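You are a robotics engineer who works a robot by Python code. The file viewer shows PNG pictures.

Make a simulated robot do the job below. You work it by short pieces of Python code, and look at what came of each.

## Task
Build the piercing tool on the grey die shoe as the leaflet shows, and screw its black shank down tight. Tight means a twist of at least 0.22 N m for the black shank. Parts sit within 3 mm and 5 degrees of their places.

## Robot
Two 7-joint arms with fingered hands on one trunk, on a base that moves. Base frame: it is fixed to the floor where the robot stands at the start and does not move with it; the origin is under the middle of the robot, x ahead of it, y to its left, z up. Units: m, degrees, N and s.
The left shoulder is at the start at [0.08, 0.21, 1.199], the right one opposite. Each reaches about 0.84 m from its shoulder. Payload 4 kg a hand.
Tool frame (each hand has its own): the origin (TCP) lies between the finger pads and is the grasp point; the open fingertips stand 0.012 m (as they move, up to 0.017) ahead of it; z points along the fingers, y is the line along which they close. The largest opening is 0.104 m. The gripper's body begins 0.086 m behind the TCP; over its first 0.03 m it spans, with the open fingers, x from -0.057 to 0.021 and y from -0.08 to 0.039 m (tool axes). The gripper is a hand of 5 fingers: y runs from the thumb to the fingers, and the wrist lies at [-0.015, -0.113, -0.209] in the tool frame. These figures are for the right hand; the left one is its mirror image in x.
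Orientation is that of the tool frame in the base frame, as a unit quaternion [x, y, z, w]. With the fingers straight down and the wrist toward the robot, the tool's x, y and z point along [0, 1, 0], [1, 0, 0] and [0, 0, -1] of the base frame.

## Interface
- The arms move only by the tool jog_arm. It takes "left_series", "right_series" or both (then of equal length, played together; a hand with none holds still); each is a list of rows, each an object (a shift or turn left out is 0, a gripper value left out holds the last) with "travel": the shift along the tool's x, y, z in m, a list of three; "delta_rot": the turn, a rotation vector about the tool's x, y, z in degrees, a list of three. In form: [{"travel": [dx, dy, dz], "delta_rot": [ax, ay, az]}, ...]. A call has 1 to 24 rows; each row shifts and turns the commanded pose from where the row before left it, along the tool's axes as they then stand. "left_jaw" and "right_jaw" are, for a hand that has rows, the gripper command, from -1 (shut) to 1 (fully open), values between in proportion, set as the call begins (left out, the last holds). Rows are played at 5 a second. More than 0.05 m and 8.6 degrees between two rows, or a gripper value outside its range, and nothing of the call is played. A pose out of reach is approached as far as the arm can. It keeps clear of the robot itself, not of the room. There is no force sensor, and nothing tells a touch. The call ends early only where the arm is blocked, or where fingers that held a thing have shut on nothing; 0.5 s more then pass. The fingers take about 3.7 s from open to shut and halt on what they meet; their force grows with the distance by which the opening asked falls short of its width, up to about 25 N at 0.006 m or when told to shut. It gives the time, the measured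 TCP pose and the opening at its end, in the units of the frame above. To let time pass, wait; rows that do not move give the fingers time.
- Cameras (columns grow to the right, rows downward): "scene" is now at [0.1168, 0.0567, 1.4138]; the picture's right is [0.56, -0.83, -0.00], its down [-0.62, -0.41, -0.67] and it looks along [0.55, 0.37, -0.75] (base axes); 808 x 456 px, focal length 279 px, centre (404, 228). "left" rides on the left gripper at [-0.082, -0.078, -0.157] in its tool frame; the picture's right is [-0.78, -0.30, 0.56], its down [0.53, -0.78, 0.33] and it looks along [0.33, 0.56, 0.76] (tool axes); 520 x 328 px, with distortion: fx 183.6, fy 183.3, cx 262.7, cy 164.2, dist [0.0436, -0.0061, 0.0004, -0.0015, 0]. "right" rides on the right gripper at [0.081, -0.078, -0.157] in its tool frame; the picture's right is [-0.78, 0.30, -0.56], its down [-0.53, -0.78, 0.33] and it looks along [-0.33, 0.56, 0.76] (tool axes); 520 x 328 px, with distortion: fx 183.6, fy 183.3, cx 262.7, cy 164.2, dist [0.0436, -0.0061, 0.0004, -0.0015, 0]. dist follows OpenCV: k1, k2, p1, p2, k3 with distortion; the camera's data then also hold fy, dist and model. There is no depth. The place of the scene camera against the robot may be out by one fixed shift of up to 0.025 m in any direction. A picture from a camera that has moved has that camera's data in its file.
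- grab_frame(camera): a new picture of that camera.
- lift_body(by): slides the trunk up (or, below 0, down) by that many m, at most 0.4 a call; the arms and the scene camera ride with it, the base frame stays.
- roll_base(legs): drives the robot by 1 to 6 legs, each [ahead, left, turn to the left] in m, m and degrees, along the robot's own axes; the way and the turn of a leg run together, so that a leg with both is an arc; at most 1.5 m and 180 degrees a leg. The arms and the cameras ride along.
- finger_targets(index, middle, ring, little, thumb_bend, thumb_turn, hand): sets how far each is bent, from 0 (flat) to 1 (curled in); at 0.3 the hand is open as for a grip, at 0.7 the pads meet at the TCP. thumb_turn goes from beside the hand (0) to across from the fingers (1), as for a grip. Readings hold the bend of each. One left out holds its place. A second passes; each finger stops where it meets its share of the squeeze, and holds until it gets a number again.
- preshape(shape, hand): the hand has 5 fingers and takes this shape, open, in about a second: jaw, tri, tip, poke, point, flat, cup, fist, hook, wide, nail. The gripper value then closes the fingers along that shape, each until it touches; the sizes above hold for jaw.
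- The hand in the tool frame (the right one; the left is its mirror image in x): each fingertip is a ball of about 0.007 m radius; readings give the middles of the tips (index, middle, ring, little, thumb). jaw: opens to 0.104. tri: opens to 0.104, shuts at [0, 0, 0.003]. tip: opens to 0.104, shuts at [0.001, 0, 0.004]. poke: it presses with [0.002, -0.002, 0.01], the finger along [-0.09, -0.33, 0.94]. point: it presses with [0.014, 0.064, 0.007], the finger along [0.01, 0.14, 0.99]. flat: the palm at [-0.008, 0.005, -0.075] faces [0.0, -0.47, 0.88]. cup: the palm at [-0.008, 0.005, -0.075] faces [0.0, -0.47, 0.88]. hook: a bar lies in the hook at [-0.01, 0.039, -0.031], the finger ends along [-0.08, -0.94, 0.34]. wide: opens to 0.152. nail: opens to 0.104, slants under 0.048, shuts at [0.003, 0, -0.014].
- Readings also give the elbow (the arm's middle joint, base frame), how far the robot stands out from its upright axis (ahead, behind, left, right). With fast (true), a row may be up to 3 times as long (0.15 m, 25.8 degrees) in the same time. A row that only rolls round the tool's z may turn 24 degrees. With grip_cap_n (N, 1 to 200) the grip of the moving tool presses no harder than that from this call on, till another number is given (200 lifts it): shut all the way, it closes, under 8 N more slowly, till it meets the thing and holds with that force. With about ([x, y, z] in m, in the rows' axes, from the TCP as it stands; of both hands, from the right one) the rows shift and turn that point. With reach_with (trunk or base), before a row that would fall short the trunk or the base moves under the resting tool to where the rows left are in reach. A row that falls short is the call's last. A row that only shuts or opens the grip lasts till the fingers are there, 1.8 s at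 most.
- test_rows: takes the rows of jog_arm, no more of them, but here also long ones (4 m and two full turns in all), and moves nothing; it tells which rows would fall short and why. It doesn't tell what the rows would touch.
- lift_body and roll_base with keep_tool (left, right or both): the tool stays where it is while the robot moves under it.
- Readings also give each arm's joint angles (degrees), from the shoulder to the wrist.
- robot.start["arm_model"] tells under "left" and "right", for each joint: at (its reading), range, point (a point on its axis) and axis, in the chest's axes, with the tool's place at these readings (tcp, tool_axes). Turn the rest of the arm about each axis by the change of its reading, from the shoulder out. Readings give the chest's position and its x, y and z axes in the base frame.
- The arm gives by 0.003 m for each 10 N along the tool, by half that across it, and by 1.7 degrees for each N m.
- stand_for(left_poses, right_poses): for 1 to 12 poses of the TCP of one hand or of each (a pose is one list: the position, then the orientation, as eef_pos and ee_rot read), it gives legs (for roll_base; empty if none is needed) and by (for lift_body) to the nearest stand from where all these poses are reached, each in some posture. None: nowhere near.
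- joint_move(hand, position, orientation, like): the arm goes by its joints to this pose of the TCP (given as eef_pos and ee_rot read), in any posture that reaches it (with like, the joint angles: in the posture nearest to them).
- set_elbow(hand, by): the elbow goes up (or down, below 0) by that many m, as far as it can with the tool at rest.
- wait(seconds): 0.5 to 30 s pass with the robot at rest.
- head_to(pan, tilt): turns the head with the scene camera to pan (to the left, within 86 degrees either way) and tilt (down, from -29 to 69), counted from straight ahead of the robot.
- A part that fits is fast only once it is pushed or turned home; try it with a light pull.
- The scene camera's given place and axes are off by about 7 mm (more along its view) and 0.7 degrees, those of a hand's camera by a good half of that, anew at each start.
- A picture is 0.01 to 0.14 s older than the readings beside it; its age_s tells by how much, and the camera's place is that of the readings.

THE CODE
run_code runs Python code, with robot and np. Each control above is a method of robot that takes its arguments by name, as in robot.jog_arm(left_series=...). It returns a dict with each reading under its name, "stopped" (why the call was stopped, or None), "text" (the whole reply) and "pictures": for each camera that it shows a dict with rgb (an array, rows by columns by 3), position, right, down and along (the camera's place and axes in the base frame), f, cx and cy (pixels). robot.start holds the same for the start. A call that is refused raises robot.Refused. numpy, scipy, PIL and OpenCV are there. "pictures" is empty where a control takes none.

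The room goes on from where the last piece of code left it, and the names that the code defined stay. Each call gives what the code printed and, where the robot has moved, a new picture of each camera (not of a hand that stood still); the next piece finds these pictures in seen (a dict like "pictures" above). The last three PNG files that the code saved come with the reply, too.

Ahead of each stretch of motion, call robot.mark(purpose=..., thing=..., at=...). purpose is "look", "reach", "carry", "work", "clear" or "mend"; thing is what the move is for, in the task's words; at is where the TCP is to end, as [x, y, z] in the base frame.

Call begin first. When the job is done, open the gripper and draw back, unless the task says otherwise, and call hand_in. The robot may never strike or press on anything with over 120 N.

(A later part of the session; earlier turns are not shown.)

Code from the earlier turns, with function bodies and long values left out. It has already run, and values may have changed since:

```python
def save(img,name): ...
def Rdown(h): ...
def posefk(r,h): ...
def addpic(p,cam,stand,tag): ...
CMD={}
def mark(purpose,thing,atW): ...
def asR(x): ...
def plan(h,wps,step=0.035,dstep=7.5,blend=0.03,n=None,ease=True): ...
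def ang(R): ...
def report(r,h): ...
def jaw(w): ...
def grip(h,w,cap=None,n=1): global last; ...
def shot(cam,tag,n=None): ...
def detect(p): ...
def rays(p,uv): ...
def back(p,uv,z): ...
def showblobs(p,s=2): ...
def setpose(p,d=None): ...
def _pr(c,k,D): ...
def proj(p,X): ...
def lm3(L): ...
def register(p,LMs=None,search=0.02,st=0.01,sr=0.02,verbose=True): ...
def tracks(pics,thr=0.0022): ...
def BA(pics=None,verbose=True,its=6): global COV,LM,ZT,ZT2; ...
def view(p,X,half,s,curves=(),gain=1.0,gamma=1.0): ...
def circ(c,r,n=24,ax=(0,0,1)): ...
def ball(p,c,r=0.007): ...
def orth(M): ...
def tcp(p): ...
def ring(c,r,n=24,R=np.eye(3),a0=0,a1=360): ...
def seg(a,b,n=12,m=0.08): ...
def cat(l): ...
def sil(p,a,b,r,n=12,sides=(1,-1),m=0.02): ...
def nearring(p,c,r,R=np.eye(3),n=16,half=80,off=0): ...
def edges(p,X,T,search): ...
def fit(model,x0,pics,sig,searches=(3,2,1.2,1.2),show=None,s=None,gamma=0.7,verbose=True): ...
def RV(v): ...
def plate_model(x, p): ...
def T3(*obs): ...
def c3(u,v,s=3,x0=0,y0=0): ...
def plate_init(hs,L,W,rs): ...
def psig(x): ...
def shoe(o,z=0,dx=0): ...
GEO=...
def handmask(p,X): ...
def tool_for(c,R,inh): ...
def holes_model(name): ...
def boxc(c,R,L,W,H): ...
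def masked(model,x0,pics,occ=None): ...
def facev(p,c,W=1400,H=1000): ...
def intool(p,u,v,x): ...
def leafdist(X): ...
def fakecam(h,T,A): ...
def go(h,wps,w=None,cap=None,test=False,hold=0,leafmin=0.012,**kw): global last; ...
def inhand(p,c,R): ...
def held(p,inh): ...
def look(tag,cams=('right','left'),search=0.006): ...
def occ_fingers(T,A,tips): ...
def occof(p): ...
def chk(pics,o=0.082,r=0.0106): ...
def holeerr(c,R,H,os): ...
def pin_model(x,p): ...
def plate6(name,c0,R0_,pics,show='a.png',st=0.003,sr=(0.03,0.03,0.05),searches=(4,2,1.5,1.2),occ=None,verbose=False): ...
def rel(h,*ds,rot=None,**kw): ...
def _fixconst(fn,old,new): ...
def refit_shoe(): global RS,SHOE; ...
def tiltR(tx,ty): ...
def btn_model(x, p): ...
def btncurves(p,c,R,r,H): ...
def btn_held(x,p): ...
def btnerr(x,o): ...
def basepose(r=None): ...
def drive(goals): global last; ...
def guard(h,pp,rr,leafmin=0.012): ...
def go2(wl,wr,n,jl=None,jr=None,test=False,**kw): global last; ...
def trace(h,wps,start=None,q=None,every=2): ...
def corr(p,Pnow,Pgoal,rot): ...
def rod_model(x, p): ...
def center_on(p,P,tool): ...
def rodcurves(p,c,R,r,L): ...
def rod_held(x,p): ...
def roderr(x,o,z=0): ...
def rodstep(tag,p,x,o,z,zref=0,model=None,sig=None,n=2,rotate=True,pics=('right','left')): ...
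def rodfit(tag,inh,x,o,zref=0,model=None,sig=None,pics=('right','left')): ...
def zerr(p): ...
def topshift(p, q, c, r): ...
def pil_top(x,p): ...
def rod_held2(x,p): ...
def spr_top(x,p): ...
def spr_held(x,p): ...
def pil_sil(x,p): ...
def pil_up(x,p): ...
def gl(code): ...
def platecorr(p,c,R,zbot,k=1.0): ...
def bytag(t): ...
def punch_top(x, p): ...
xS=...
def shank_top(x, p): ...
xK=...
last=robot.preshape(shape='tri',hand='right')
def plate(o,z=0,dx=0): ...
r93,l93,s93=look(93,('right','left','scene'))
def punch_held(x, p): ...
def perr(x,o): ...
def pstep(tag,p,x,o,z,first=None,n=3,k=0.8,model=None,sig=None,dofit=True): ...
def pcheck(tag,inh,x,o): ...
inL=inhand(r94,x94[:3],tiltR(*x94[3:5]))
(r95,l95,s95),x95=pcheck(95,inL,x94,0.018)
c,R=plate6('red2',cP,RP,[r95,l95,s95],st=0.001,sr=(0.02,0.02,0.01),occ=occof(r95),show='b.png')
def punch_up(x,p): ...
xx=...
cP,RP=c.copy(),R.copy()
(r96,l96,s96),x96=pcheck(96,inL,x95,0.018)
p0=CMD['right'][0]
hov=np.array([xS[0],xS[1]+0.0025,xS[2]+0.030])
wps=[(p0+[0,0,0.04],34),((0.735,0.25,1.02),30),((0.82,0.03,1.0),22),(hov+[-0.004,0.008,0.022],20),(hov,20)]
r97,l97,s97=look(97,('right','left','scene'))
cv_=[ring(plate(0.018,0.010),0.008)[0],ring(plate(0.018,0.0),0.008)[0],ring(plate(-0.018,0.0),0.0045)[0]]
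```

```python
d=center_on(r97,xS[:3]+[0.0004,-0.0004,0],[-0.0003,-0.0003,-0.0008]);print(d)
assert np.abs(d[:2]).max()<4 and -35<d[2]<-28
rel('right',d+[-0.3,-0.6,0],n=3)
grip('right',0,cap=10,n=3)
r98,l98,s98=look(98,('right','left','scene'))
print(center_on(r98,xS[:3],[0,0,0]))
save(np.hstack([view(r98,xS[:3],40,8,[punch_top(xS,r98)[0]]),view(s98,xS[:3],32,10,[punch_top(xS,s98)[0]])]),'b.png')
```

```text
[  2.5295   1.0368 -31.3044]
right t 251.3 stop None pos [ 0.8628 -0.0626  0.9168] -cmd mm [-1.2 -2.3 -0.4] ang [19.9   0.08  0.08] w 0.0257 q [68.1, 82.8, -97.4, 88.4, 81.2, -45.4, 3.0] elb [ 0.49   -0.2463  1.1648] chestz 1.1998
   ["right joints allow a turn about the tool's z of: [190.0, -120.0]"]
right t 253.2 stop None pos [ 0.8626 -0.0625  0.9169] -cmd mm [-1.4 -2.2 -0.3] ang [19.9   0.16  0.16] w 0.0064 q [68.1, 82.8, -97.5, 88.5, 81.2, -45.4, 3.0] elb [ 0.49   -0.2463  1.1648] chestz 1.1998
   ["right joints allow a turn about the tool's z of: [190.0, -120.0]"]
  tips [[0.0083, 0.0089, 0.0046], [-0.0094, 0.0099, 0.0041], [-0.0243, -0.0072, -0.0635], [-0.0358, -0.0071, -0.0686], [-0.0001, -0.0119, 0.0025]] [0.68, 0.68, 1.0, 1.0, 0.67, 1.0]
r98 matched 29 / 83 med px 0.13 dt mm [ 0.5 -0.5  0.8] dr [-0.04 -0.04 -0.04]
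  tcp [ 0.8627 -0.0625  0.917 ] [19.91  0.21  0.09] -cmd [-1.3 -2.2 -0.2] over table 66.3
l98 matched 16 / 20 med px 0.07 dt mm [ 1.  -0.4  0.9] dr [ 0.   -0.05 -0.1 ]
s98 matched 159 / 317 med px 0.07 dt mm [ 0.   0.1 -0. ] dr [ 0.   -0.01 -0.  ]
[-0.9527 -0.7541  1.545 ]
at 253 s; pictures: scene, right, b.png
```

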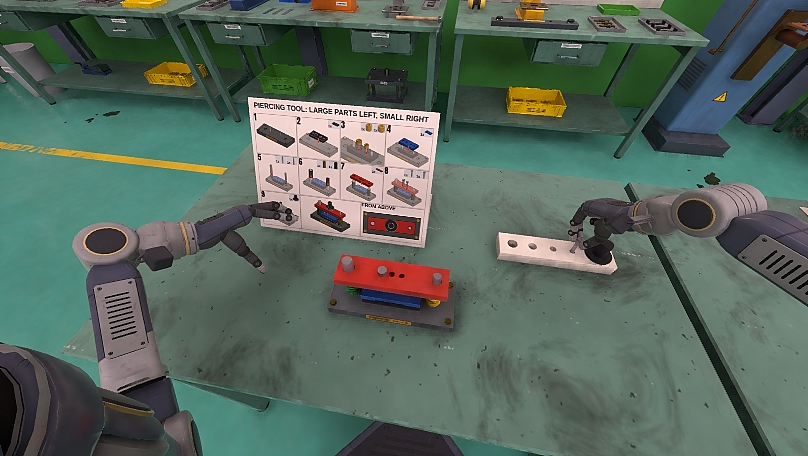

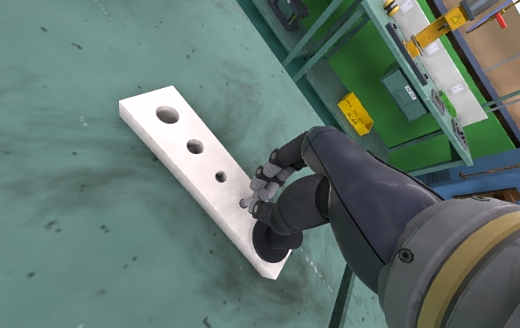

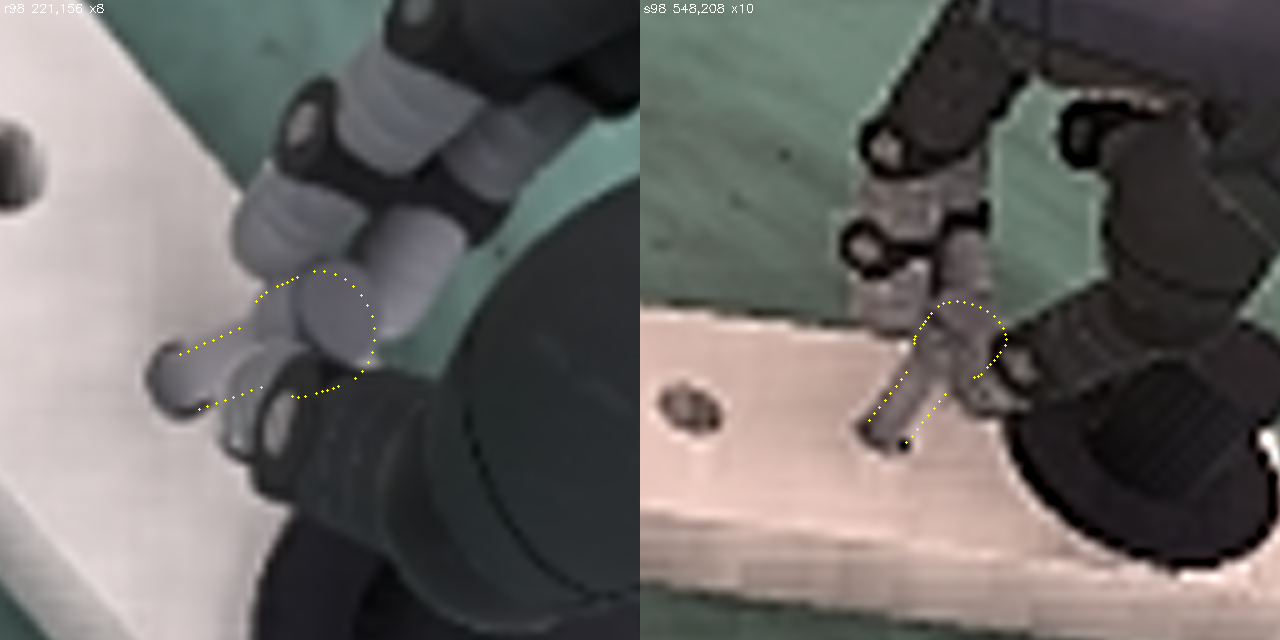

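```python
c,R=plate6('red2',cP,RP,[r93,l97,s97][1:],st=0.0003,sr=(0.003,0.003,0.004),show=None);cP,RP=c.copy(),R.copy()
mark('carry','small punch',plate(-0.018,0.012))
rel('right',[0,0,32],n=4,ease=False)
p0=CMD['right'][0]
hov=plate(-0.018,0.072)+[0,0.001,0]
wps=[(p0+[-0.003,0.006,0.025],20),((0.80,0.10,1.05),23),((0.722,0.275,1.055),27),(hov,28)]
go('right',wps,step=0.035)
r99,l99,s99=look(99,('right','left','scene'))
T_,A_=tcp(r99)
save(np.hstack([view(r99,T_-[0,0,0.04],40,7),view(l99,T_-[0,0,0.05],40,7),view(s99,T_-[0,0,0.05],40,7)]),'b.png')
```

```text
red2 top centre [0.6976 0.3215 0.9536] yaw,tx,ty [-1.12 -0.2  -0.06]
right t 254.4 stop None pos [ 0.8625 -0.0607  0.9493] -cmd mm [-1.5 -0.4  0.1] ang [19.9   0.08  0.08] w 0.0054 q [68.1, 86.6, -94.7, 89.6, 84.6, -48.2, 3.5] elb [ 0.4904 -0.2467  1.184 ] chestz 1.1997
   ["right joints allow a turn about the tool's z of: [190.0, -120.0]"]
right t 258.2 stop None pos [0.6961 0.3048 1.0251] -cmd mm [-1.1  0.3 -0.6] ang [27.97  0.31  0.18] w 0.0061 q [15.2, 101.1, -88.6, 114.9, 64.5, -76.6, 78.0] elb [ 0.6763 -0.057   1.2585] chestz 1.1988
   ["right joints allow a turn about the tool's z of: [110.0, -210.0]"]
r99 matched 49 / 73 med px 0.06 dt mm [-0.5  0.1 -0.3] dr [0.05 0.05 0.03]
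  tcp [0.6971 0.3035 1.0257] [27.89  0.22  0.14] -cmd [-0.1 -1.   0.1] over table 175.1
l99 matched 16 / 17 med px 0.05 dt mm [ 1.1 -0.6  0.5] dr [-0.02 -0.07 -0.04]
s99 matched 130 / 266 med px 0.07 dt mm [ 0.1  0.1 -0.1] dr [ 0.  0. -0.]
at 258 s; pictures: scene, right, b.png
```

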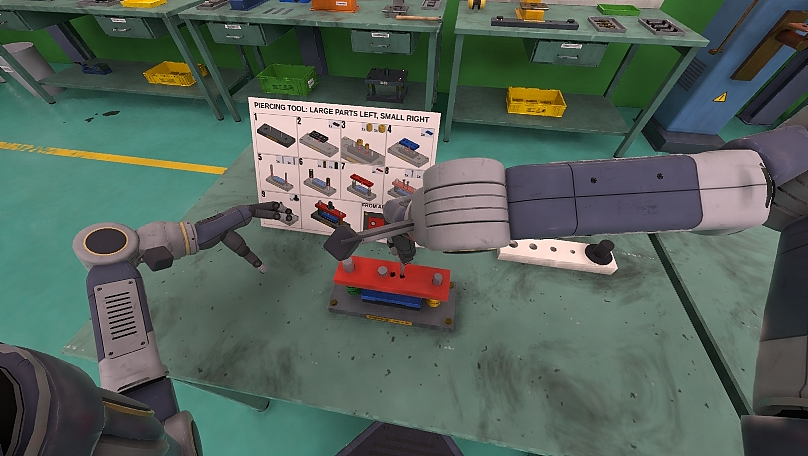

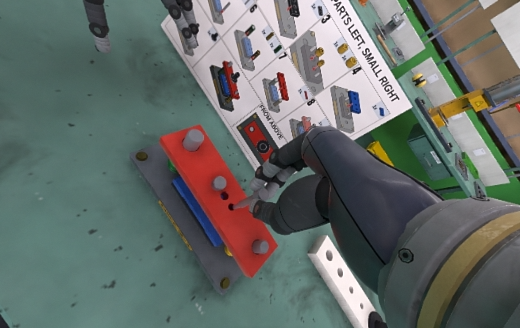

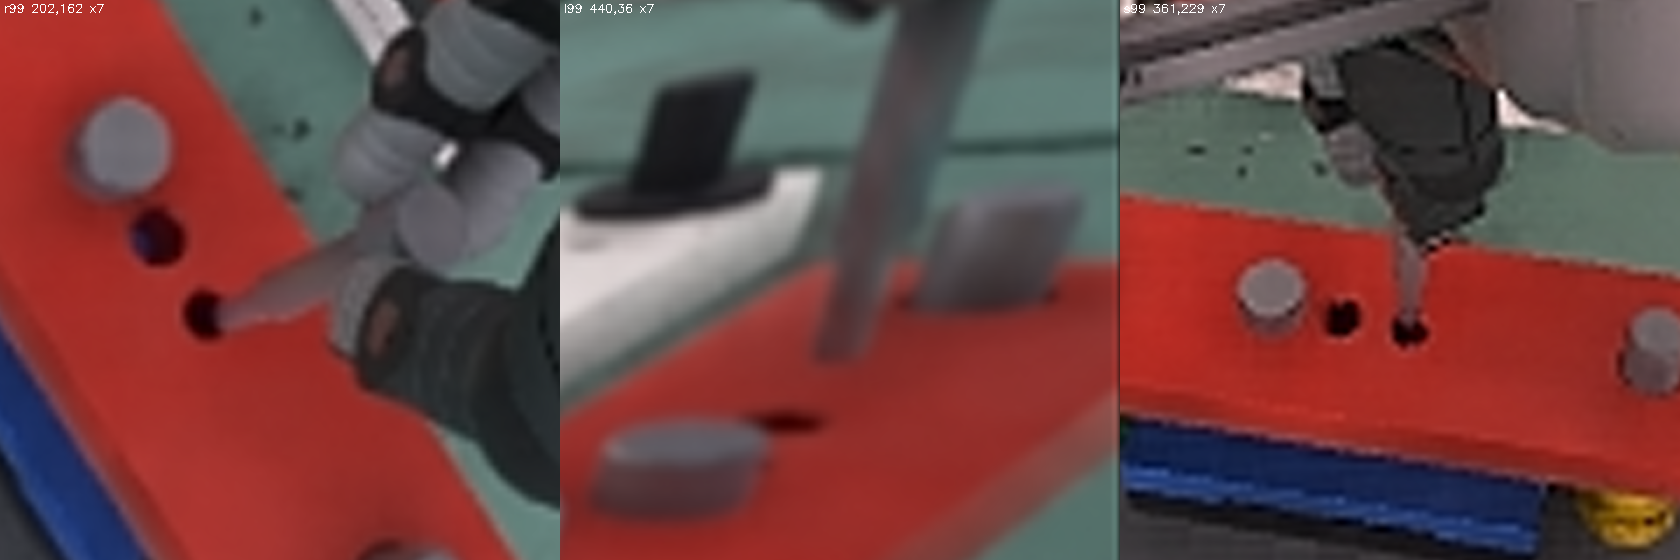

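```python
GEO['red1']=(0.104,0.028,0.018,[(0,0.0048)])
c,R=plate6('red2',cP,RP,[r99,l97,s97],st=0.0005,sr=(0.003,0.003,0.005),occ=lambda p,X:occof(r99)(p,X) if p['cam']=='right' else (np.linalg.norm(X-cP,axis=1)<0.008)&(p['cam']=='left'),show='b.png')
cP,RP=c.copy(),R.copy()
x=fit(punch_held,np.r_[T_+[-0.0015,-0.001,-0.0625],0,0.02,0.004,0.0645,0.0065,0.003],[r99,l99,s99],[.002,.002,.003,.03,.03,.0005,.001,.0002,.0007],searches=(2,1.5,1.2,1.0),show='a.png');perr(x,-0.018)
```

```text
red2 top centre [0.6977 0.3215 0.9535] yaw,tx,ty [-1.12 -0.16 -0.07]
 x [694.64 302.62 963.77 -10.83  73.7    4.37  65.13   6.53   2.94] 
 sd [0.11 0.1  0.3  3.86 3.59 0.05 0.45 0.11 0.07] med px [0.21, 0.17, 0.09]
  tip - hole mm [-2.72 -0.88 10.2 ] tilt [-0.62  4.22] head [ 2.07 -0.18 75.15]
at 258 s; pictures: b.png, a.png
```

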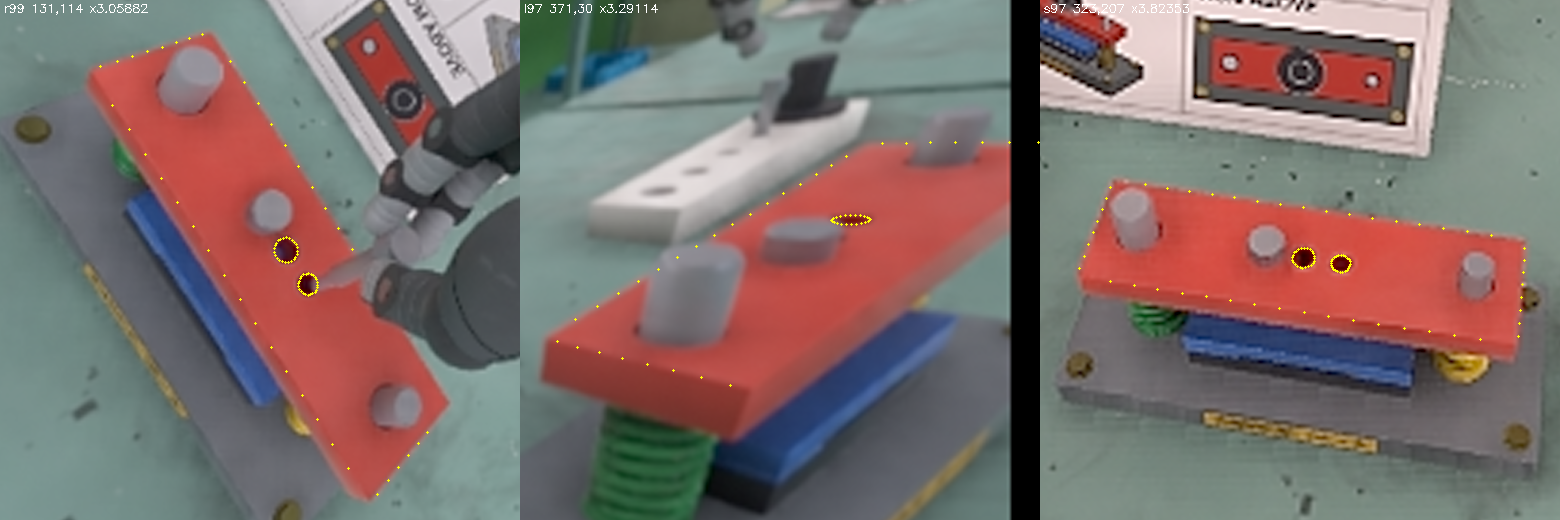

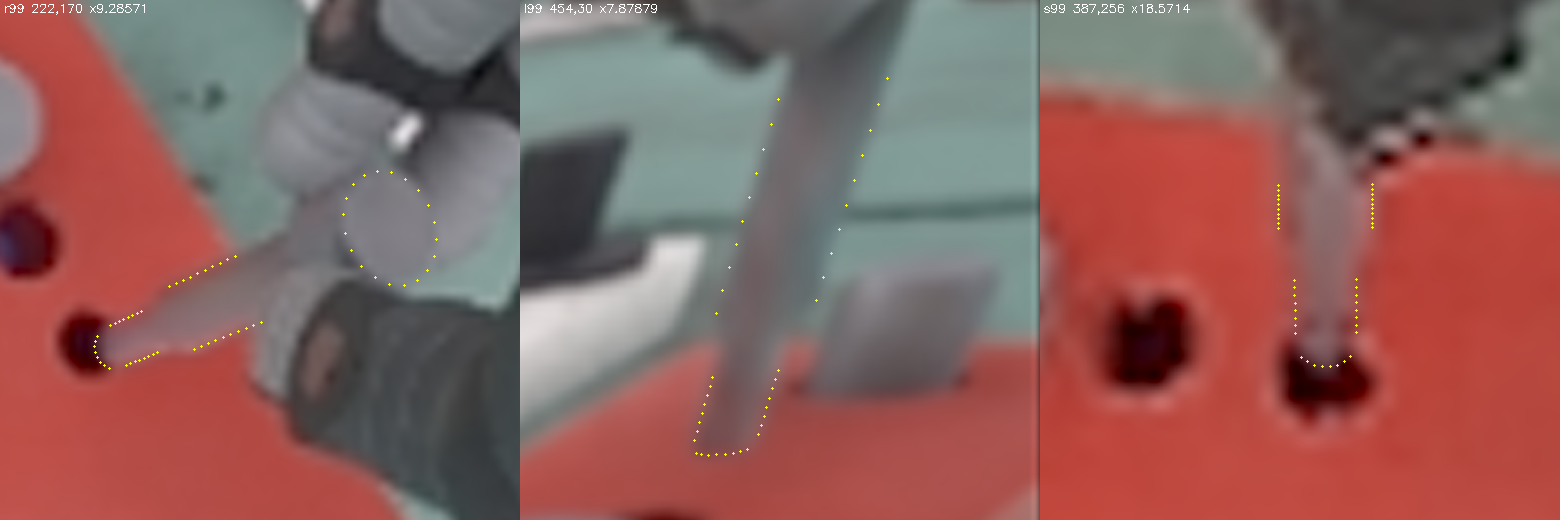

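```python
(r100,l100,s100),x100=pstep(100,r99,x,-0.018,0.002,n=3,k=1.0)
x=fit(punch_held,x100,[r100,l100,s100],[.001,.001,.0005,.02,.02,.0002,.0005,.0002,.0002],searches=(1.5,1.2,1.0),show='a.png');perr(x,-0.018)
```

```text
move [-1.8446  0.21   -8.182 ] [ 0.6203 -4.223   0.    ]
right t 259.3 stop None pos [0.6948 0.3035 1.0184] -cmd mm [-0.6 -1.2  0.9] ang [27.94  0.85 -4.25] w 0.0061 q [14.1, 100.5, -91.5, 118.2, 57.2, -77.3, 83.0] elb [ 0.676 -0.051  1.255] chestz 1.1988
   ["right joints allow a turn about the tool's z of: [110.0, -220.0]"]
r100 matched 41 / 62 med px 0.07 dt mm [ 0.8 -0.3  0.5] dr [0.08 0.05 0.01]
  tcp [0.6951 0.3039 1.0181] [27.86  0.78 -4.35] -cmd [-0.2 -0.8  0.7] over table 167.5
l100 matched 16 / 18 med px 0.06 dt mm [ 1.  -0.7  0.5] dr [-0.02 -0.08 -0.04]
s100 matched 117 / 239 med px 0.06 dt mm [ 0.   0.  -0.2] dr [ 0.01 -0.01 -0.  ]
  predicted
  tip - hole mm [0.17 0.19 2.6 ] tilt [-0.05 -0.26] head [-0.13  0.25 67.73]
  zerr 0.658779481911953
 x [698.05 303.58 955.57  -4.53 -12.12   4.33  65.92   6.64   2.71] 
 sd [0.1  0.13 0.21 4.5  3.81 0.07 0.42 0.14 0.07] med px [0.2, 0.14, 0.2]
  tip - hole mm [0.68 0.08 1.99] tilt [-0.26 -0.69] head [-0.12  0.38 67.91]
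at 259 s; pictures: scene, right, a.png
```

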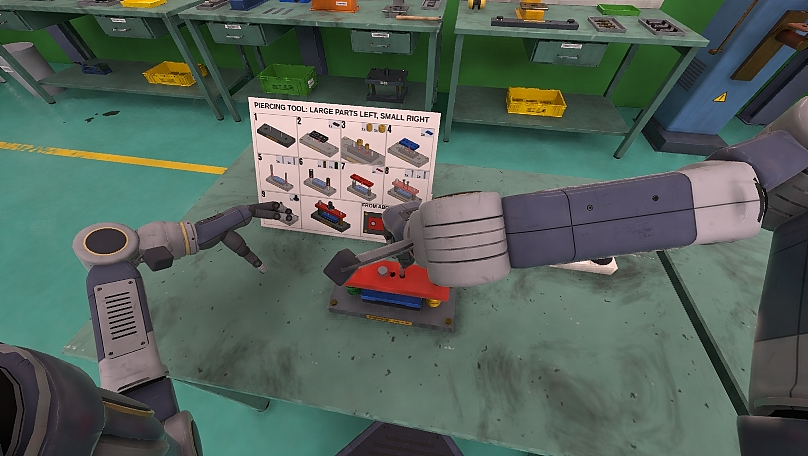

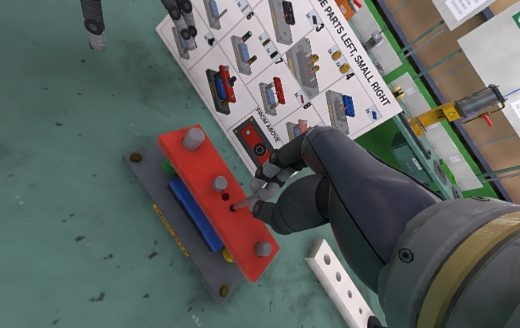

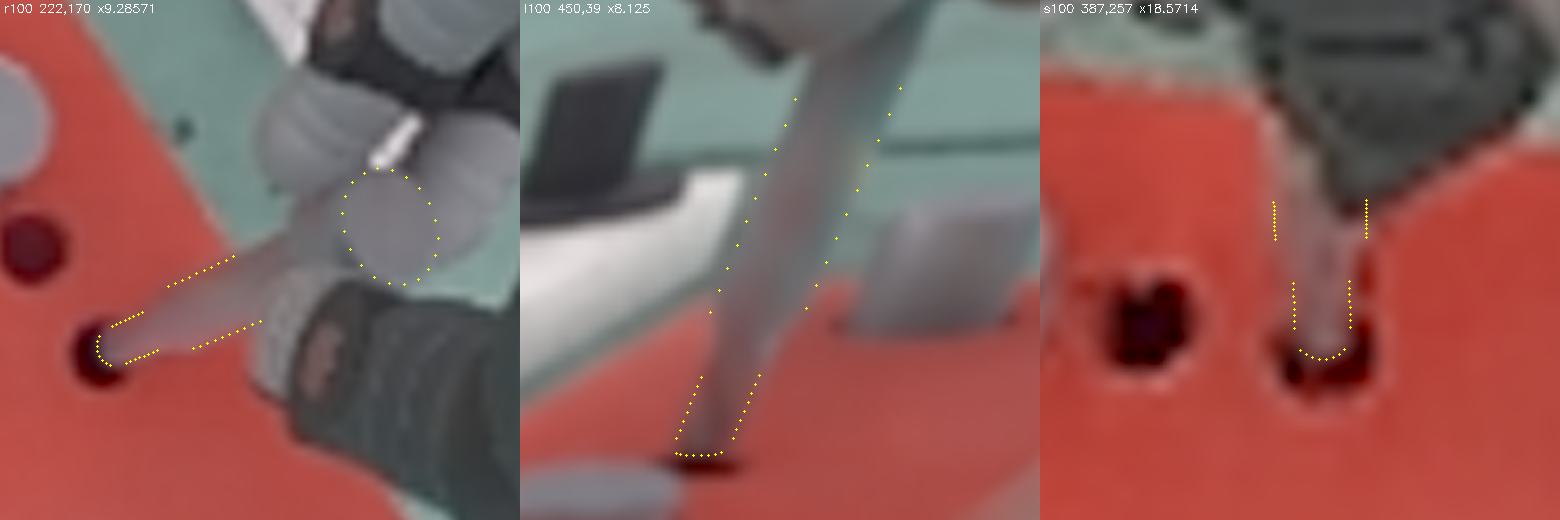

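```python
inS=inhand(r100,x[:3],tiltR(*x[3:5]))
rel('right',[0,-0.1,-6],[0,0,-20],rot=[0.1,0.4,0],n=6)
(r101,l101,s101),x101=pcheck(101,inS,x,-0.018)
```

```text
right t 260.9 stop None pos [0.6954 0.3033 0.992 ] -cmd mm [ 0.  -1.3  0.5] ang [27.8   0.64 -3.61] w 0.0061 q [13.5, 97.8, -96.0, 117.7, 53.0, -75.2, 84.8] elb [ 0.6793 -0.0477  1.2418] chestz 1.1988
   ["right joints allow a turn about the tool's z of: [110.0, -230.0]"]
r101 matched 37 / 61 med px 0.05 dt mm [-0.8 -0.9  0.3] dr [-0.04  0.01 -0.  ]
  tcp [0.696  0.3042 0.9913] [27.86  0.64 -3.62] -cmd [ 0.6 -0.4 -0.1] over table 140.7
l101 matched 16 / 18 med px 0.05 dt mm [ 1.  -0.7  0.5] dr [-0.01 -0.07 -0.04]
s101 matched 117 / 247 med px 0.06 dt mm [-0.  -0.  -0.1] dr [ 0.01 -0.01 -0.  ]
  tip - hole mm [  0.75   0.16 -24.84] tilt [-0.41  0.03] head [ 0.78  0.63 41.09]
  zerr -0.1387962680933219
at 261 s; pictures: scene, right, a.png
```

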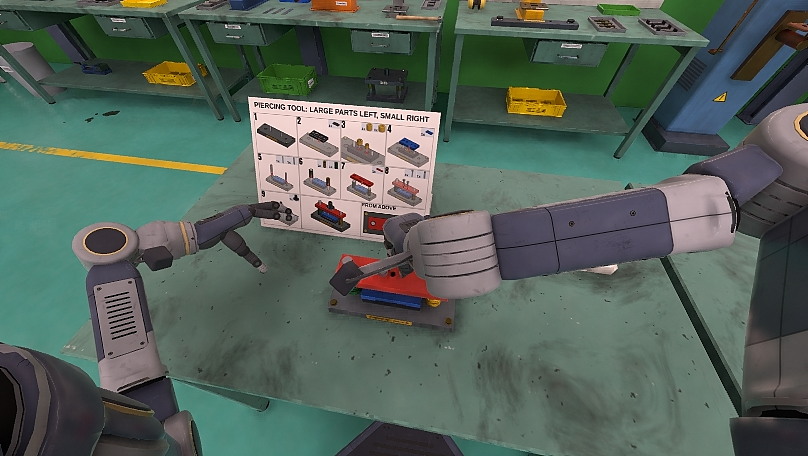

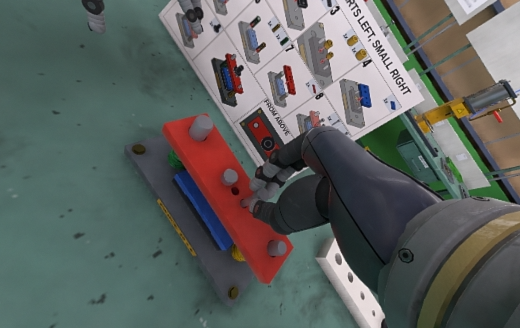

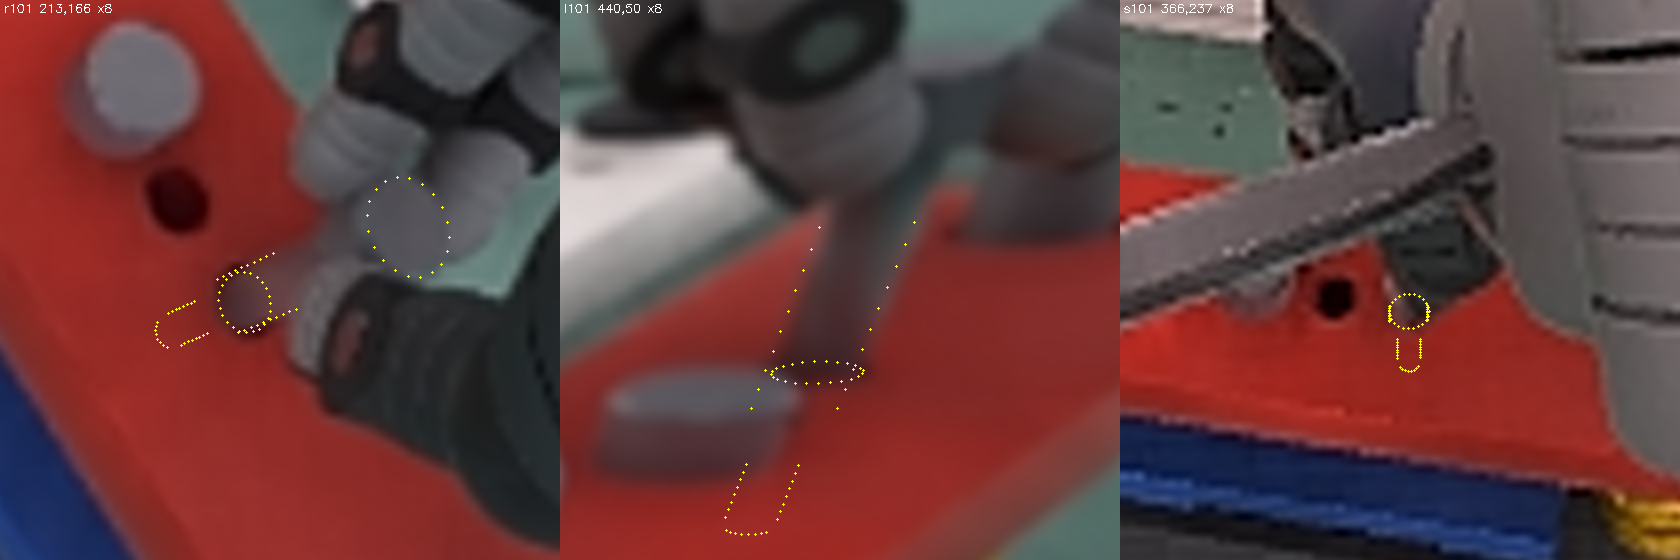

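```python
rel('right',[0,-0.1,-8],[0,0,-17.5],n=5)
(r102,l102,s102),x102=pcheck(102,inS,x,-0.018)
print((tcp(r102)[0]-plate(-0.018))*1000,(x102[:3]-shoe(-0.018,0.03))*1000)
```

```text
right t 262.2 stop None pos [0.6956 0.3033 0.9657] -cmd mm [ 0.3 -1.2 -0.3] ang [27.8   0.64 -3.61] w 0.0061 q [13.1, 94.2, -100.0, 117.4, 47.5, -74.2, 86.6] elb [ 0.6816 -0.0462  1.2243] chestz 1.1989
   ["right joints allow a turn about the tool's z of: [100.0, -230.0]"]
r102 matched 36 / 65 med px 0.06 dt mm [-0.  -0.2 -1.2] dr [0.04 0.03 0.03]
  tcp [0.6961 0.3037 0.9659] [27.83  0.69 -3.61] -cmd [ 0.7 -0.8 -0.1] over table 115.2
l102 matched 16 / 18 med px 0.06 dt mm [ 1.2 -0.7  0.4] dr [-0.03 -0.06 -0.04]
s102 matched 115 / 240 med px 0.06 dt mm [ 0.2  0.  -0.1] dr [ 0.01 -0.    0.  ]
  tip - hole mm [  0.83  -0.29 -50.3 ] tilt [-0.35  0.05] head [ 0.88  0.11 15.63]
  zerr -0.09954645538423623
[-1.2675  0.1696 12.3041] [ 0.4637 -0.4413 -2.0682]
at 262 s; pictures: scene, right, a.png
```

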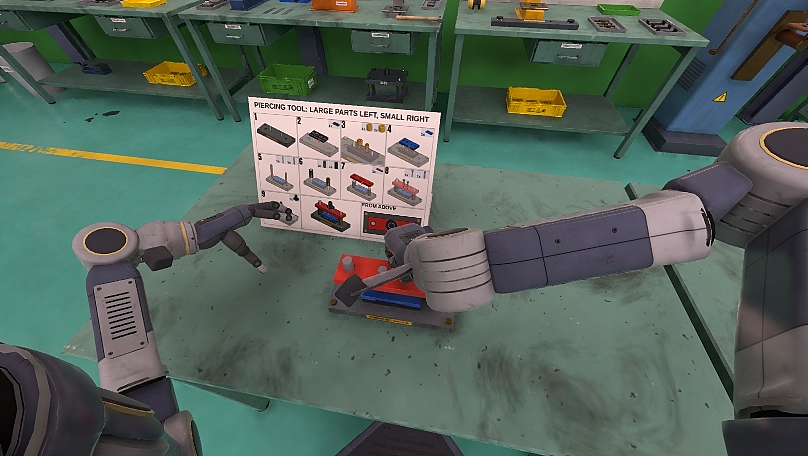

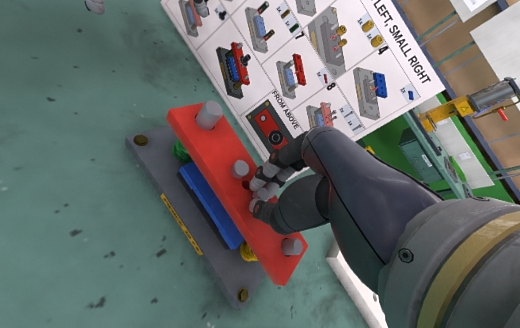

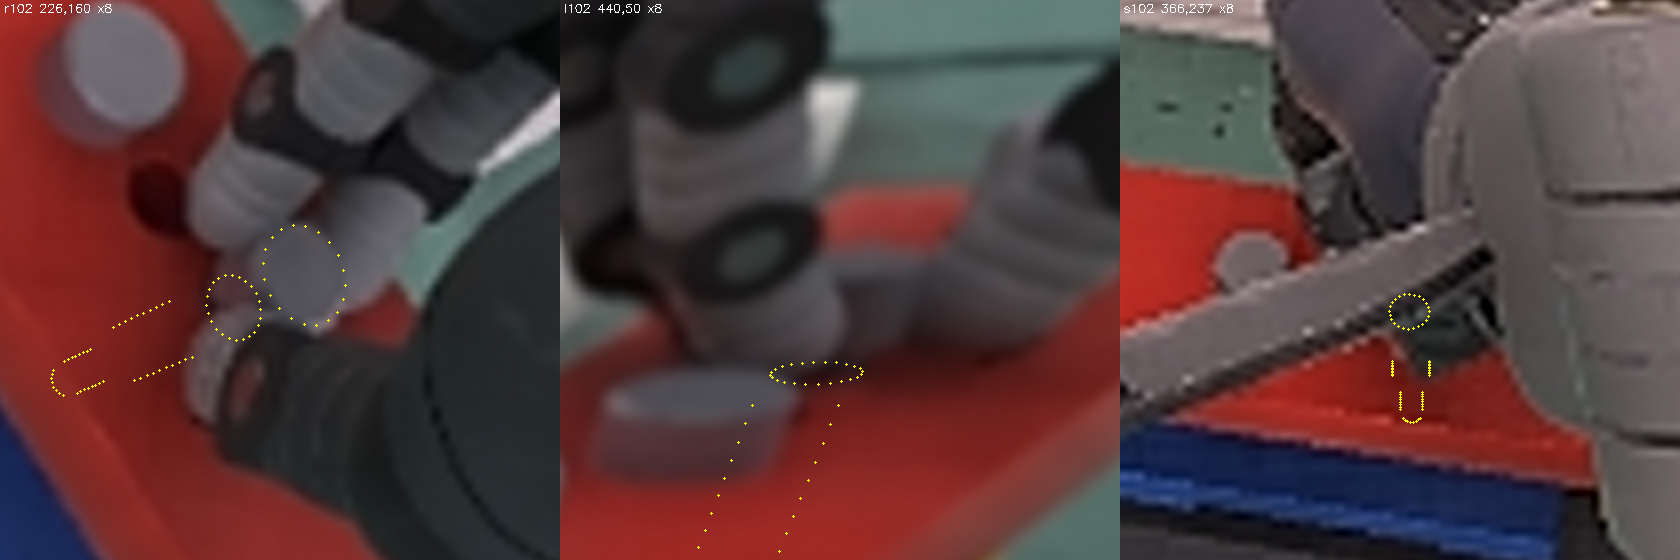

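```python
mark('clear','small punch',CMD['right'][0]+[0,0,0.04])
grip('right',0.026,n=2)
r103,l103=look(103,('right','left'))
cv_=[ring(plate(0.018,0.010),0.0085)[0],ring(plate(-0.018,0.010),0.007)[0],ring(plate(-0.018,0.0),0.007)[0]]
save(np.hstack([view(r103,plate(0),35,10,cv_),view(l103,plate(0),35,10,cv_)]),'b.png')
```

```text
right t 263.9 stop None pos [0.6964 0.3044 0.9679] -cmd mm [ 1.  -0.1  1.9] ang [27.8   0.64 -3.61] w 0.0286 q [13.1, 94.3, -99.9, 117.3, 47.8, -74.2, 86.4] elb [ 0.6816 -0.0462  1.2243] chestz 1.1988
   ["right joints allow a turn about the tool's z of: [100.0, -230.0]"]
  tips [[0.0092, 0.02, 0.0037], [-0.0088, 0.0211, 0.0033], [-0.0243, -0.0078, -0.0557], [-0.0364, -0.0076, -0.0632], [-0.0005, -0.0239, 0.003]] [0.6, 0.59, 0.96, 0.97, 0.58, 1.0]
r103 matched 36 / 60 med px 0.07 dt mm [-1.3 -0.9 -0.2] dr [-0.03  0.02 -0.02]
  tcp [0.6968 0.3038 0.9666] [27.82  0.66 -3.61] -cmd [ 1.4 -0.7  0.6] over table 116.0
l103 matched 16 / 18 med px 0.05 dt mm [ 1.  -0.7  0.5] dr [-0.03 -0.07 -0.04]
at 264 s; pictures: scene, right, b.png
```

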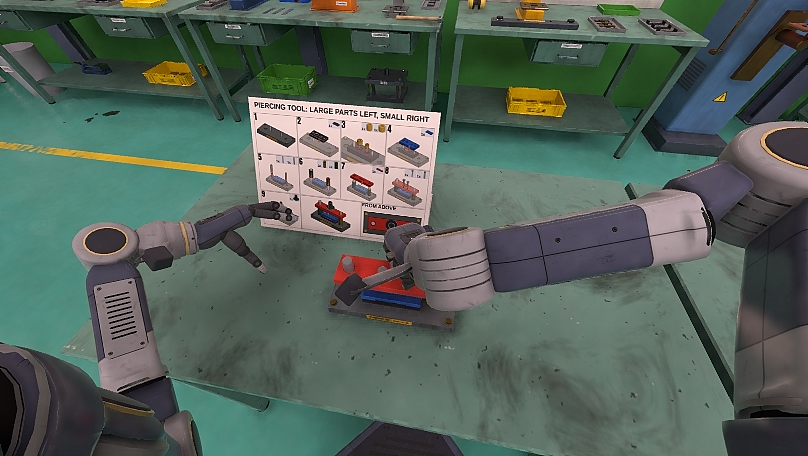

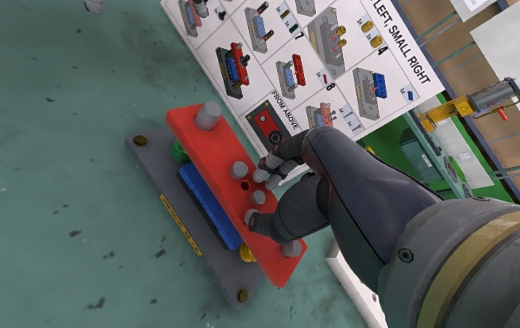

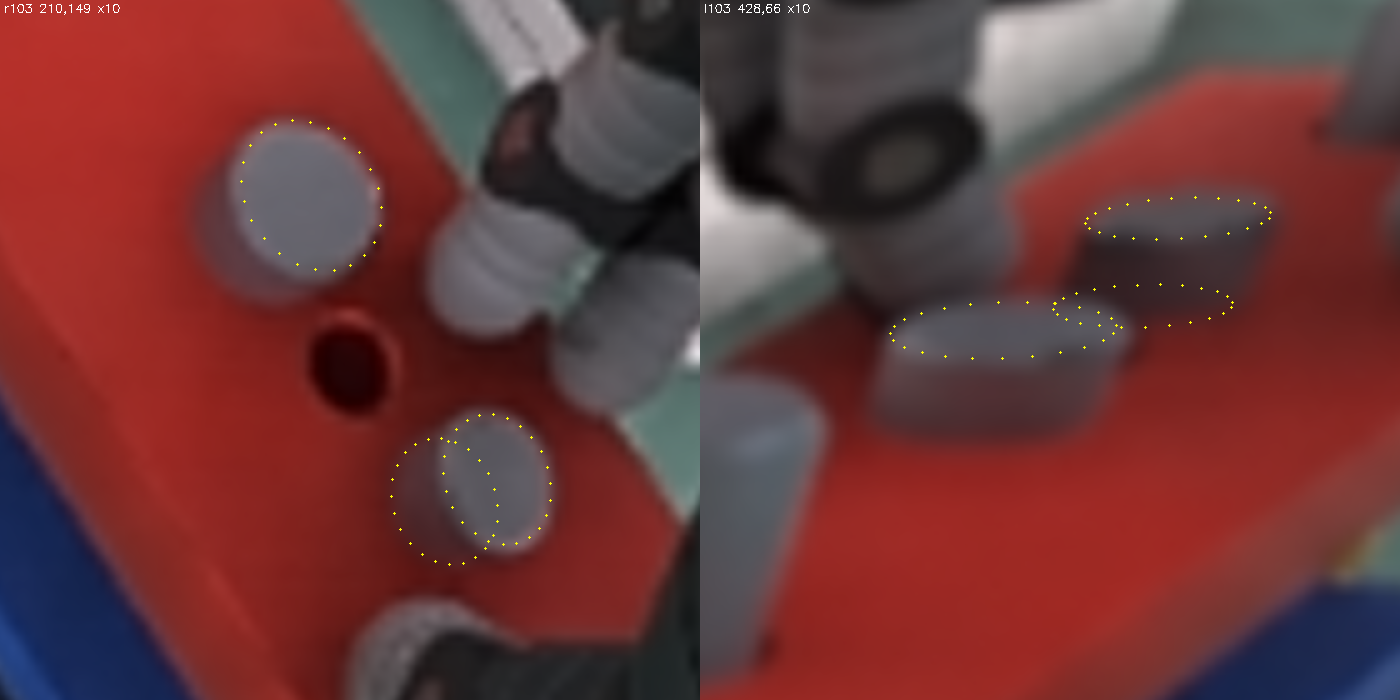

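```python
Pk=plate(0,0.048)
print('ccw');trace('right',[(Pk,100),(Pk,200)],start=[Pk,Rdown(28)],every=2)
print('cw');trace('right',[(Pk,-70)],start=[Pk,Rdown(28)],every=2)
hov=np.array([xK[0]+0.0015,xK[1]+0.003,xK[2]+0.028])
p0=CMD['right'][0]
wps=[(p0+[0,0,0.04],None),((0.735,0.24,1.02),28),((0.82,0.0,1.0),32),(hov+[-0.004,0.008,0.022],35),(hov,35)]
go('right',wps,step=0.04,blend=0.02,test=True);trace('right',wps)
```

```text
ccw
[0.6977 0.3215 1.0015] 31.74 [ 13.  97. -92. 112.  60. -73.  75.] elb [ 0.68  -0.042  1.239] 0.0
[0.6977 0.3215 1.0015] 46.7 [ 18.  96. -92. 112.  65. -63.  56.] elb [ 0.673 -0.068  1.232] 0.0
[0.6977 0.3215 1.0015] 61.65 [ 22.  94. -90. 109.  75. -56.  32.] elb [ 0.666 -0.086  1.221] 0.0
[0.6977 0.3215 1.0015] 76.61 [ 23.  90. -88. 104.  87. -55.   7.] elb [ 0.664 -0.092  1.2  ] 0.0
[0.6977 0.3215 1.0015] 91.57 [ 22.  86. -85.  98.  98. -60. -17.] elb [ 0.666 -0.086  1.179] 0.0
[0.6977 0.3215 1.0015] 106.52 [ 19.  84. -82.  91. 106. -68. -37.] elb [ 0.671 -0.071  1.164] 0.0
[0.6977 0.3215 1.0015] 121.48 [ 14.  83. -79.  83. 111. -77. -54.] elb [ 0.678 -0.049  1.158] 0.0
[0.6977 0.3215 1.0015] 136.43 [  9.  83. -78.  75. 115. -86. -69.] elb [ 0.685 -0.023  1.158] 0.0
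[0.6977 0.3215 1.0015] 151.39 [  3.  84. -78.  67. 117. -96. -83.] elb [0.69  0.006 1.162] 0.0
[0.6977 0.3215 1.0015] 166.35 [  -2.   85.  -79.   61.  117. -104.  -96.] elb [0.693 0.036 1.169] 0.0
[0.6977 0.3215 1.0015] -178.7 [  -8.   86.  -80.   55.  116. -112. -110.] elb [0.692 0.065 1.176] 0.0
[0.6977 0.3215 1.0015] -163.74 [ -12.   92.  -91.   51.  122. -114. -126.] elb [0.69  0.089 1.21 ] 0.0
[0.6977 0.3215 1.0015] -160.0 [ -14.   94.  -95.   50.  124. -114. -130.] elb [0.688 0.095 1.221] 0.0
cw
[0.6977 0.3215 1.0015] 24.5 [ 10.  98. -93. 112.  59. -79.  83.] elb [ 0.684 -0.027  1.241] 0.0
[0.6977 0.3215 1.0015] 10.5 [  4.  98. -93. 109.  60. -89.  98.] elb [0.689 0.004 1.243] 0.0
[0.6977 0.3215 1.0015] -3.5 [ -2.  98. -94. 105.  62. -98. 110.] elb [0.691 0.034 1.242] 0.0
[0.6977 0.3215 1.0015] -17.5 [  -7.   97.  -94.   99.   65. -106.  121.] elb [0.691 0.061 1.237] 0.0
[0.6977 0.3215 1.0015] -31.5 [ -12.   96.  -93.   93.   69. -113.  132.] elb [0.689 0.084 1.23 ] 0.0
[0.6977 0.3215 1.0015] -45.5 [ -15.   99.  -97.   86.   78. -114.  143.] elb [0.683 0.103 1.248] 0.0
[0.6977 0.3215 1.0015] -59.5 [ -19.  102. -102.   78.   88. -114.  153.] elb [0.676 0.12  1.265] 0.0
[0.6977 0.3215 1.0015] -70.0 [ -21.  103. -106.   73.   96. -114.  160.] elb [0.67  0.13  1.274] 0.0
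14 rows: every row is in reach
right fingertips at the last pose, as now bent (base frame): [[0.852, 0.212, 0.942], [0.867, 0.203, 0.942], [0.864, 0.171, 1.002], [0.873, 0.164, 1.009], [0.834, 0.171, 0.943]]
[0.6956 0.3041 0.9826] 27.97 [ 14.  96. -97. 118.  51. -75.  85.] elb [ 0.68  -0.047  1.234] 0.0
[0.7223 0.2606 1.0154] 28.0 [ 26.  99. -90. 117.  62. -71.  71.] elb [ 0.653 -0.105  1.248] 0.0
[0.7491 0.2001 1.0167] 28.66 [ 40.  98. -89. 117.  68. -65.  56.] elb [ 0.611 -0.164  1.241] 0.0
[0.7713 0.1376 1.0115] 29.71 [ 53.  96. -89. 115.  73. -59.  40.] elb [ 0.562 -0.208  1.229] 0.0
[0.7934 0.0751 1.0063] 30.75 [ 62.  93. -88. 110.  80. -56.  22.] elb [ 0.52  -0.234  1.214] 0.0
[0.8155 0.0126 1.0006] 31.81 [ 68.  89. -87. 102.  88. -56.   3.] elb [ 0.491 -0.246  1.195] 0.0
[ 0.8374 -0.0484  0.986 ] 33.37 [ 71.  85. -86.  91.  94. -58. -15.] elb [ 0.478 -0.248  1.174] 0.0
[ 0.8584 -0.1051  0.9606] 34.87 [ 70.  81. -85.  78.  99. -60. -31.] elb [ 0.48  -0.245  1.152] 0.0
[ 0.8622 -0.114   0.9472] 35.0 [ 70.  80. -86.  75.  99. -60. -34.] elb [ 0.482 -0.243  1.144] 0.0
at 264 s; pictures: scene
```

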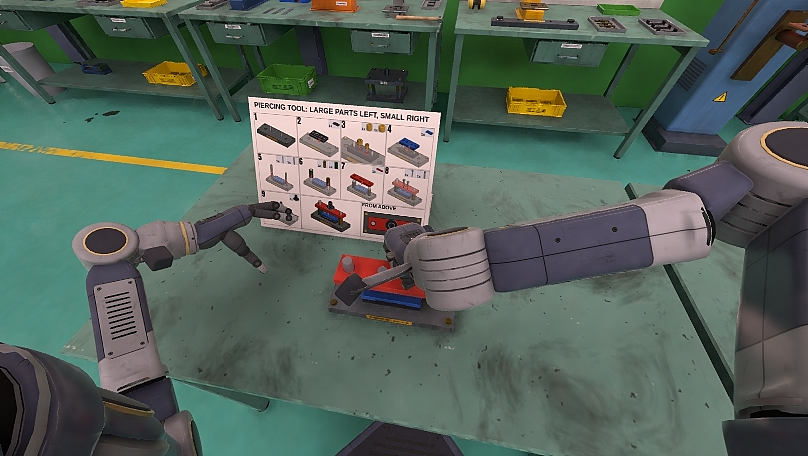

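```python
mark('reach','black shank',xK[:3]-[0,0,0.012])
go('right',wps,step=0.04,blend=0.02,w=0.042)
r104,l104,s104=look(104,('right','left','scene'))
print(center_on(r104,xK[:3],[-0.0003,0.0,-0.012]))
save(np.hstack([view(r104,xK[:3]-[0,0,0.02],40,7,[shank_top(xK,r104)[0]],gamma=0.7),view(l104,plate(0),35,8,cv_),view(s104,plate(0.0),28,10,cv_)]),'b.png')
```

```text
right t 267.3 stop None pos [ 0.8598 -0.1157  0.9465] -cmd mm [-2.5 -1.6 -0.7] ang [34.53  0.    0.  ] w 0.0413 q [70.5, 81.2, -88.0, 76.7, 100.4, -57.6, -33.4] elb [ 0.4761 -0.2458  1.1557] chestz 1.1996
   ["right joints allow a turn about the tool's z of: [200.0, -90.0]"]
r104 matched 35 / 94 med px 0.1 dt mm [ 0.5 -0.5  0.6] dr [-0.05  0.07  0.02]
  tcp [ 0.861  -0.1163  0.9457] [34.56  0.08  0.01] -cmd [-1.2 -2.2 -1.5] over table 95.1
l104 matched 16 / 20 med px 0.07 dt mm [ 1.4 -1.1  0.1] dr [-0.05 -0.12 -0.11]
s104 matched 164 / 324 med px 0.08 dt mm [ 0.2  0.  -0.1] dr [ 0.01  0.   -0.  ]
[ -0.4621  -0.4916 -38.5025]
at 267 s; pictures: scene, right, b.png
```

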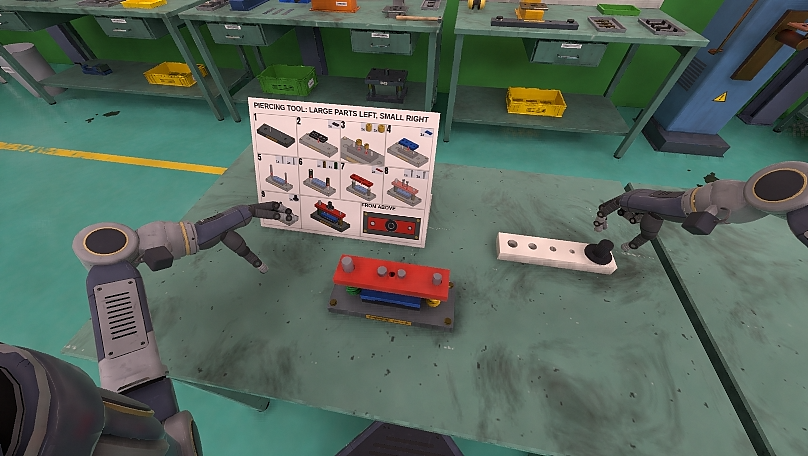

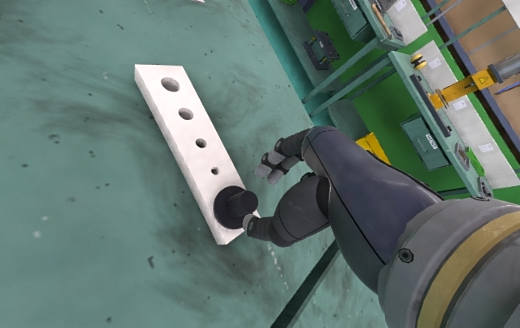

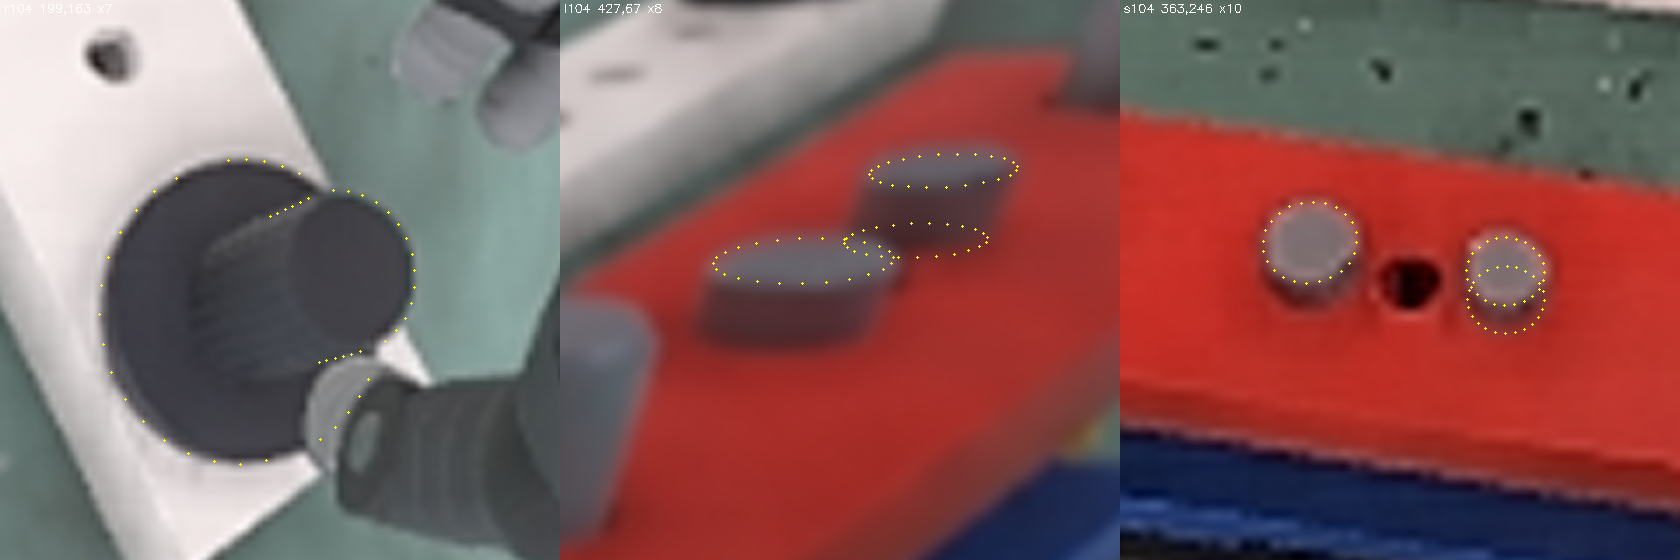

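```python
def head_m(x,p): return ring(x[:3],x[3],24)
for o,r in ((0.018,0.0088),(-0.018,0.0073)):
    xx=fit(head_m,np.r_[plate(o,0.0103),r],[r103,l104,s104],[.001,.001,.002,.0005],searches=(1.5,1.2,1.0),verbose=False);print(o,(xx[:3]-plate(o))*1000,xx[3])
d=center_on(r104,xK[:3],[-0.0003,0.0,-0.012]);print(d)
assert np.abs(d[:2]).max()<4 and -42<d[2]<-35
rel('right',d+[-0.2,-0.7,-0.5],n=3)
grip('right',0,cap=20,n=3)
r105,l105,s105=look(105,('right','left','scene'))
print(center_on(r105,xK[:3],[0,0,0]))
save(np.hstack([view(r105,xK[:3]-[0,0,0.02],40,8,[shank_top(xK,r105)[0]],gamma=0.7),view(s105,xK[:3]-[0,0,0.02],32,10,[shank_top(xK,s105)[0]],gamma=0.7)]),'b.png')
```

```text
0.018 [-0.2309 -0.1702  9.4702] 0.009073469569111559
-0.018 [-0.3576  0.1229 10.6615] 0.007650447425239007
[ -0.4621  -0.4916 -38.5025]
right t 269.1 stop None pos [ 0.8604 -0.1157  0.9076] -cmd mm [-1.2 -0.5 -0.6] ang [35.15 -0.02  0.16] w 0.0413 q [70.0, 77.5, -90.7, 74.7, 99.3, -54.5, -36.6] elb [ 0.4796 -0.2438  1.138 ] chestz 1.1991
   ["right joints allow a turn about the tool's z of: [200.0, -90.0]"]
right t 271.2 stop None pos [ 0.8603 -0.1157  0.9073] -cmd mm [-1.3 -0.4 -0.9] ang [35.15 -0.02  0.16] w 0.0171 q [70.1, 77.5, -90.7, 74.7, 99.3, -54.5, -36.7] elb [ 0.4796 -0.2438  1.138 ] chestz 1.1991
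   ["right joints allow a turn about the tool's z of: [200.0, -90.0]"]
  tips [[0.0095, 0.0144, 0.0038], [-0.0088, 0.0143, 0.0045], [-0.0251, -0.0058, -0.0634], [-0.0357, -0.0069, -0.0686], [-0.0013, -0.0186, 0.003]] [0.64, 0.64, 1.0, 1.0, 0.61, 1.0]
r105 matched 31 / 75 med px 0.11 dt mm [ 0.7 -1.9 -0.6] dr [0.02 0.06 0.12]
  tcp [ 0.8612 -0.1164  0.9065] [35.12  0.2   0.07] -cmd [-0.4 -1.1 -1.7] over table 55.8
l105 matched 16 / 18 med px 0.05 dt mm [ 1.4 -1.1  0.1] dr [-0.06 -0.11 -0.1 ]
s105 matched 160 / 322 med px 0.06 dt mm [0.2 0.1 0. ] dr [ 0.    0.01 -0.01]
[-0.4753 -0.6683 12.7336]
at 271 s; pictures: scene, right, b.png
```

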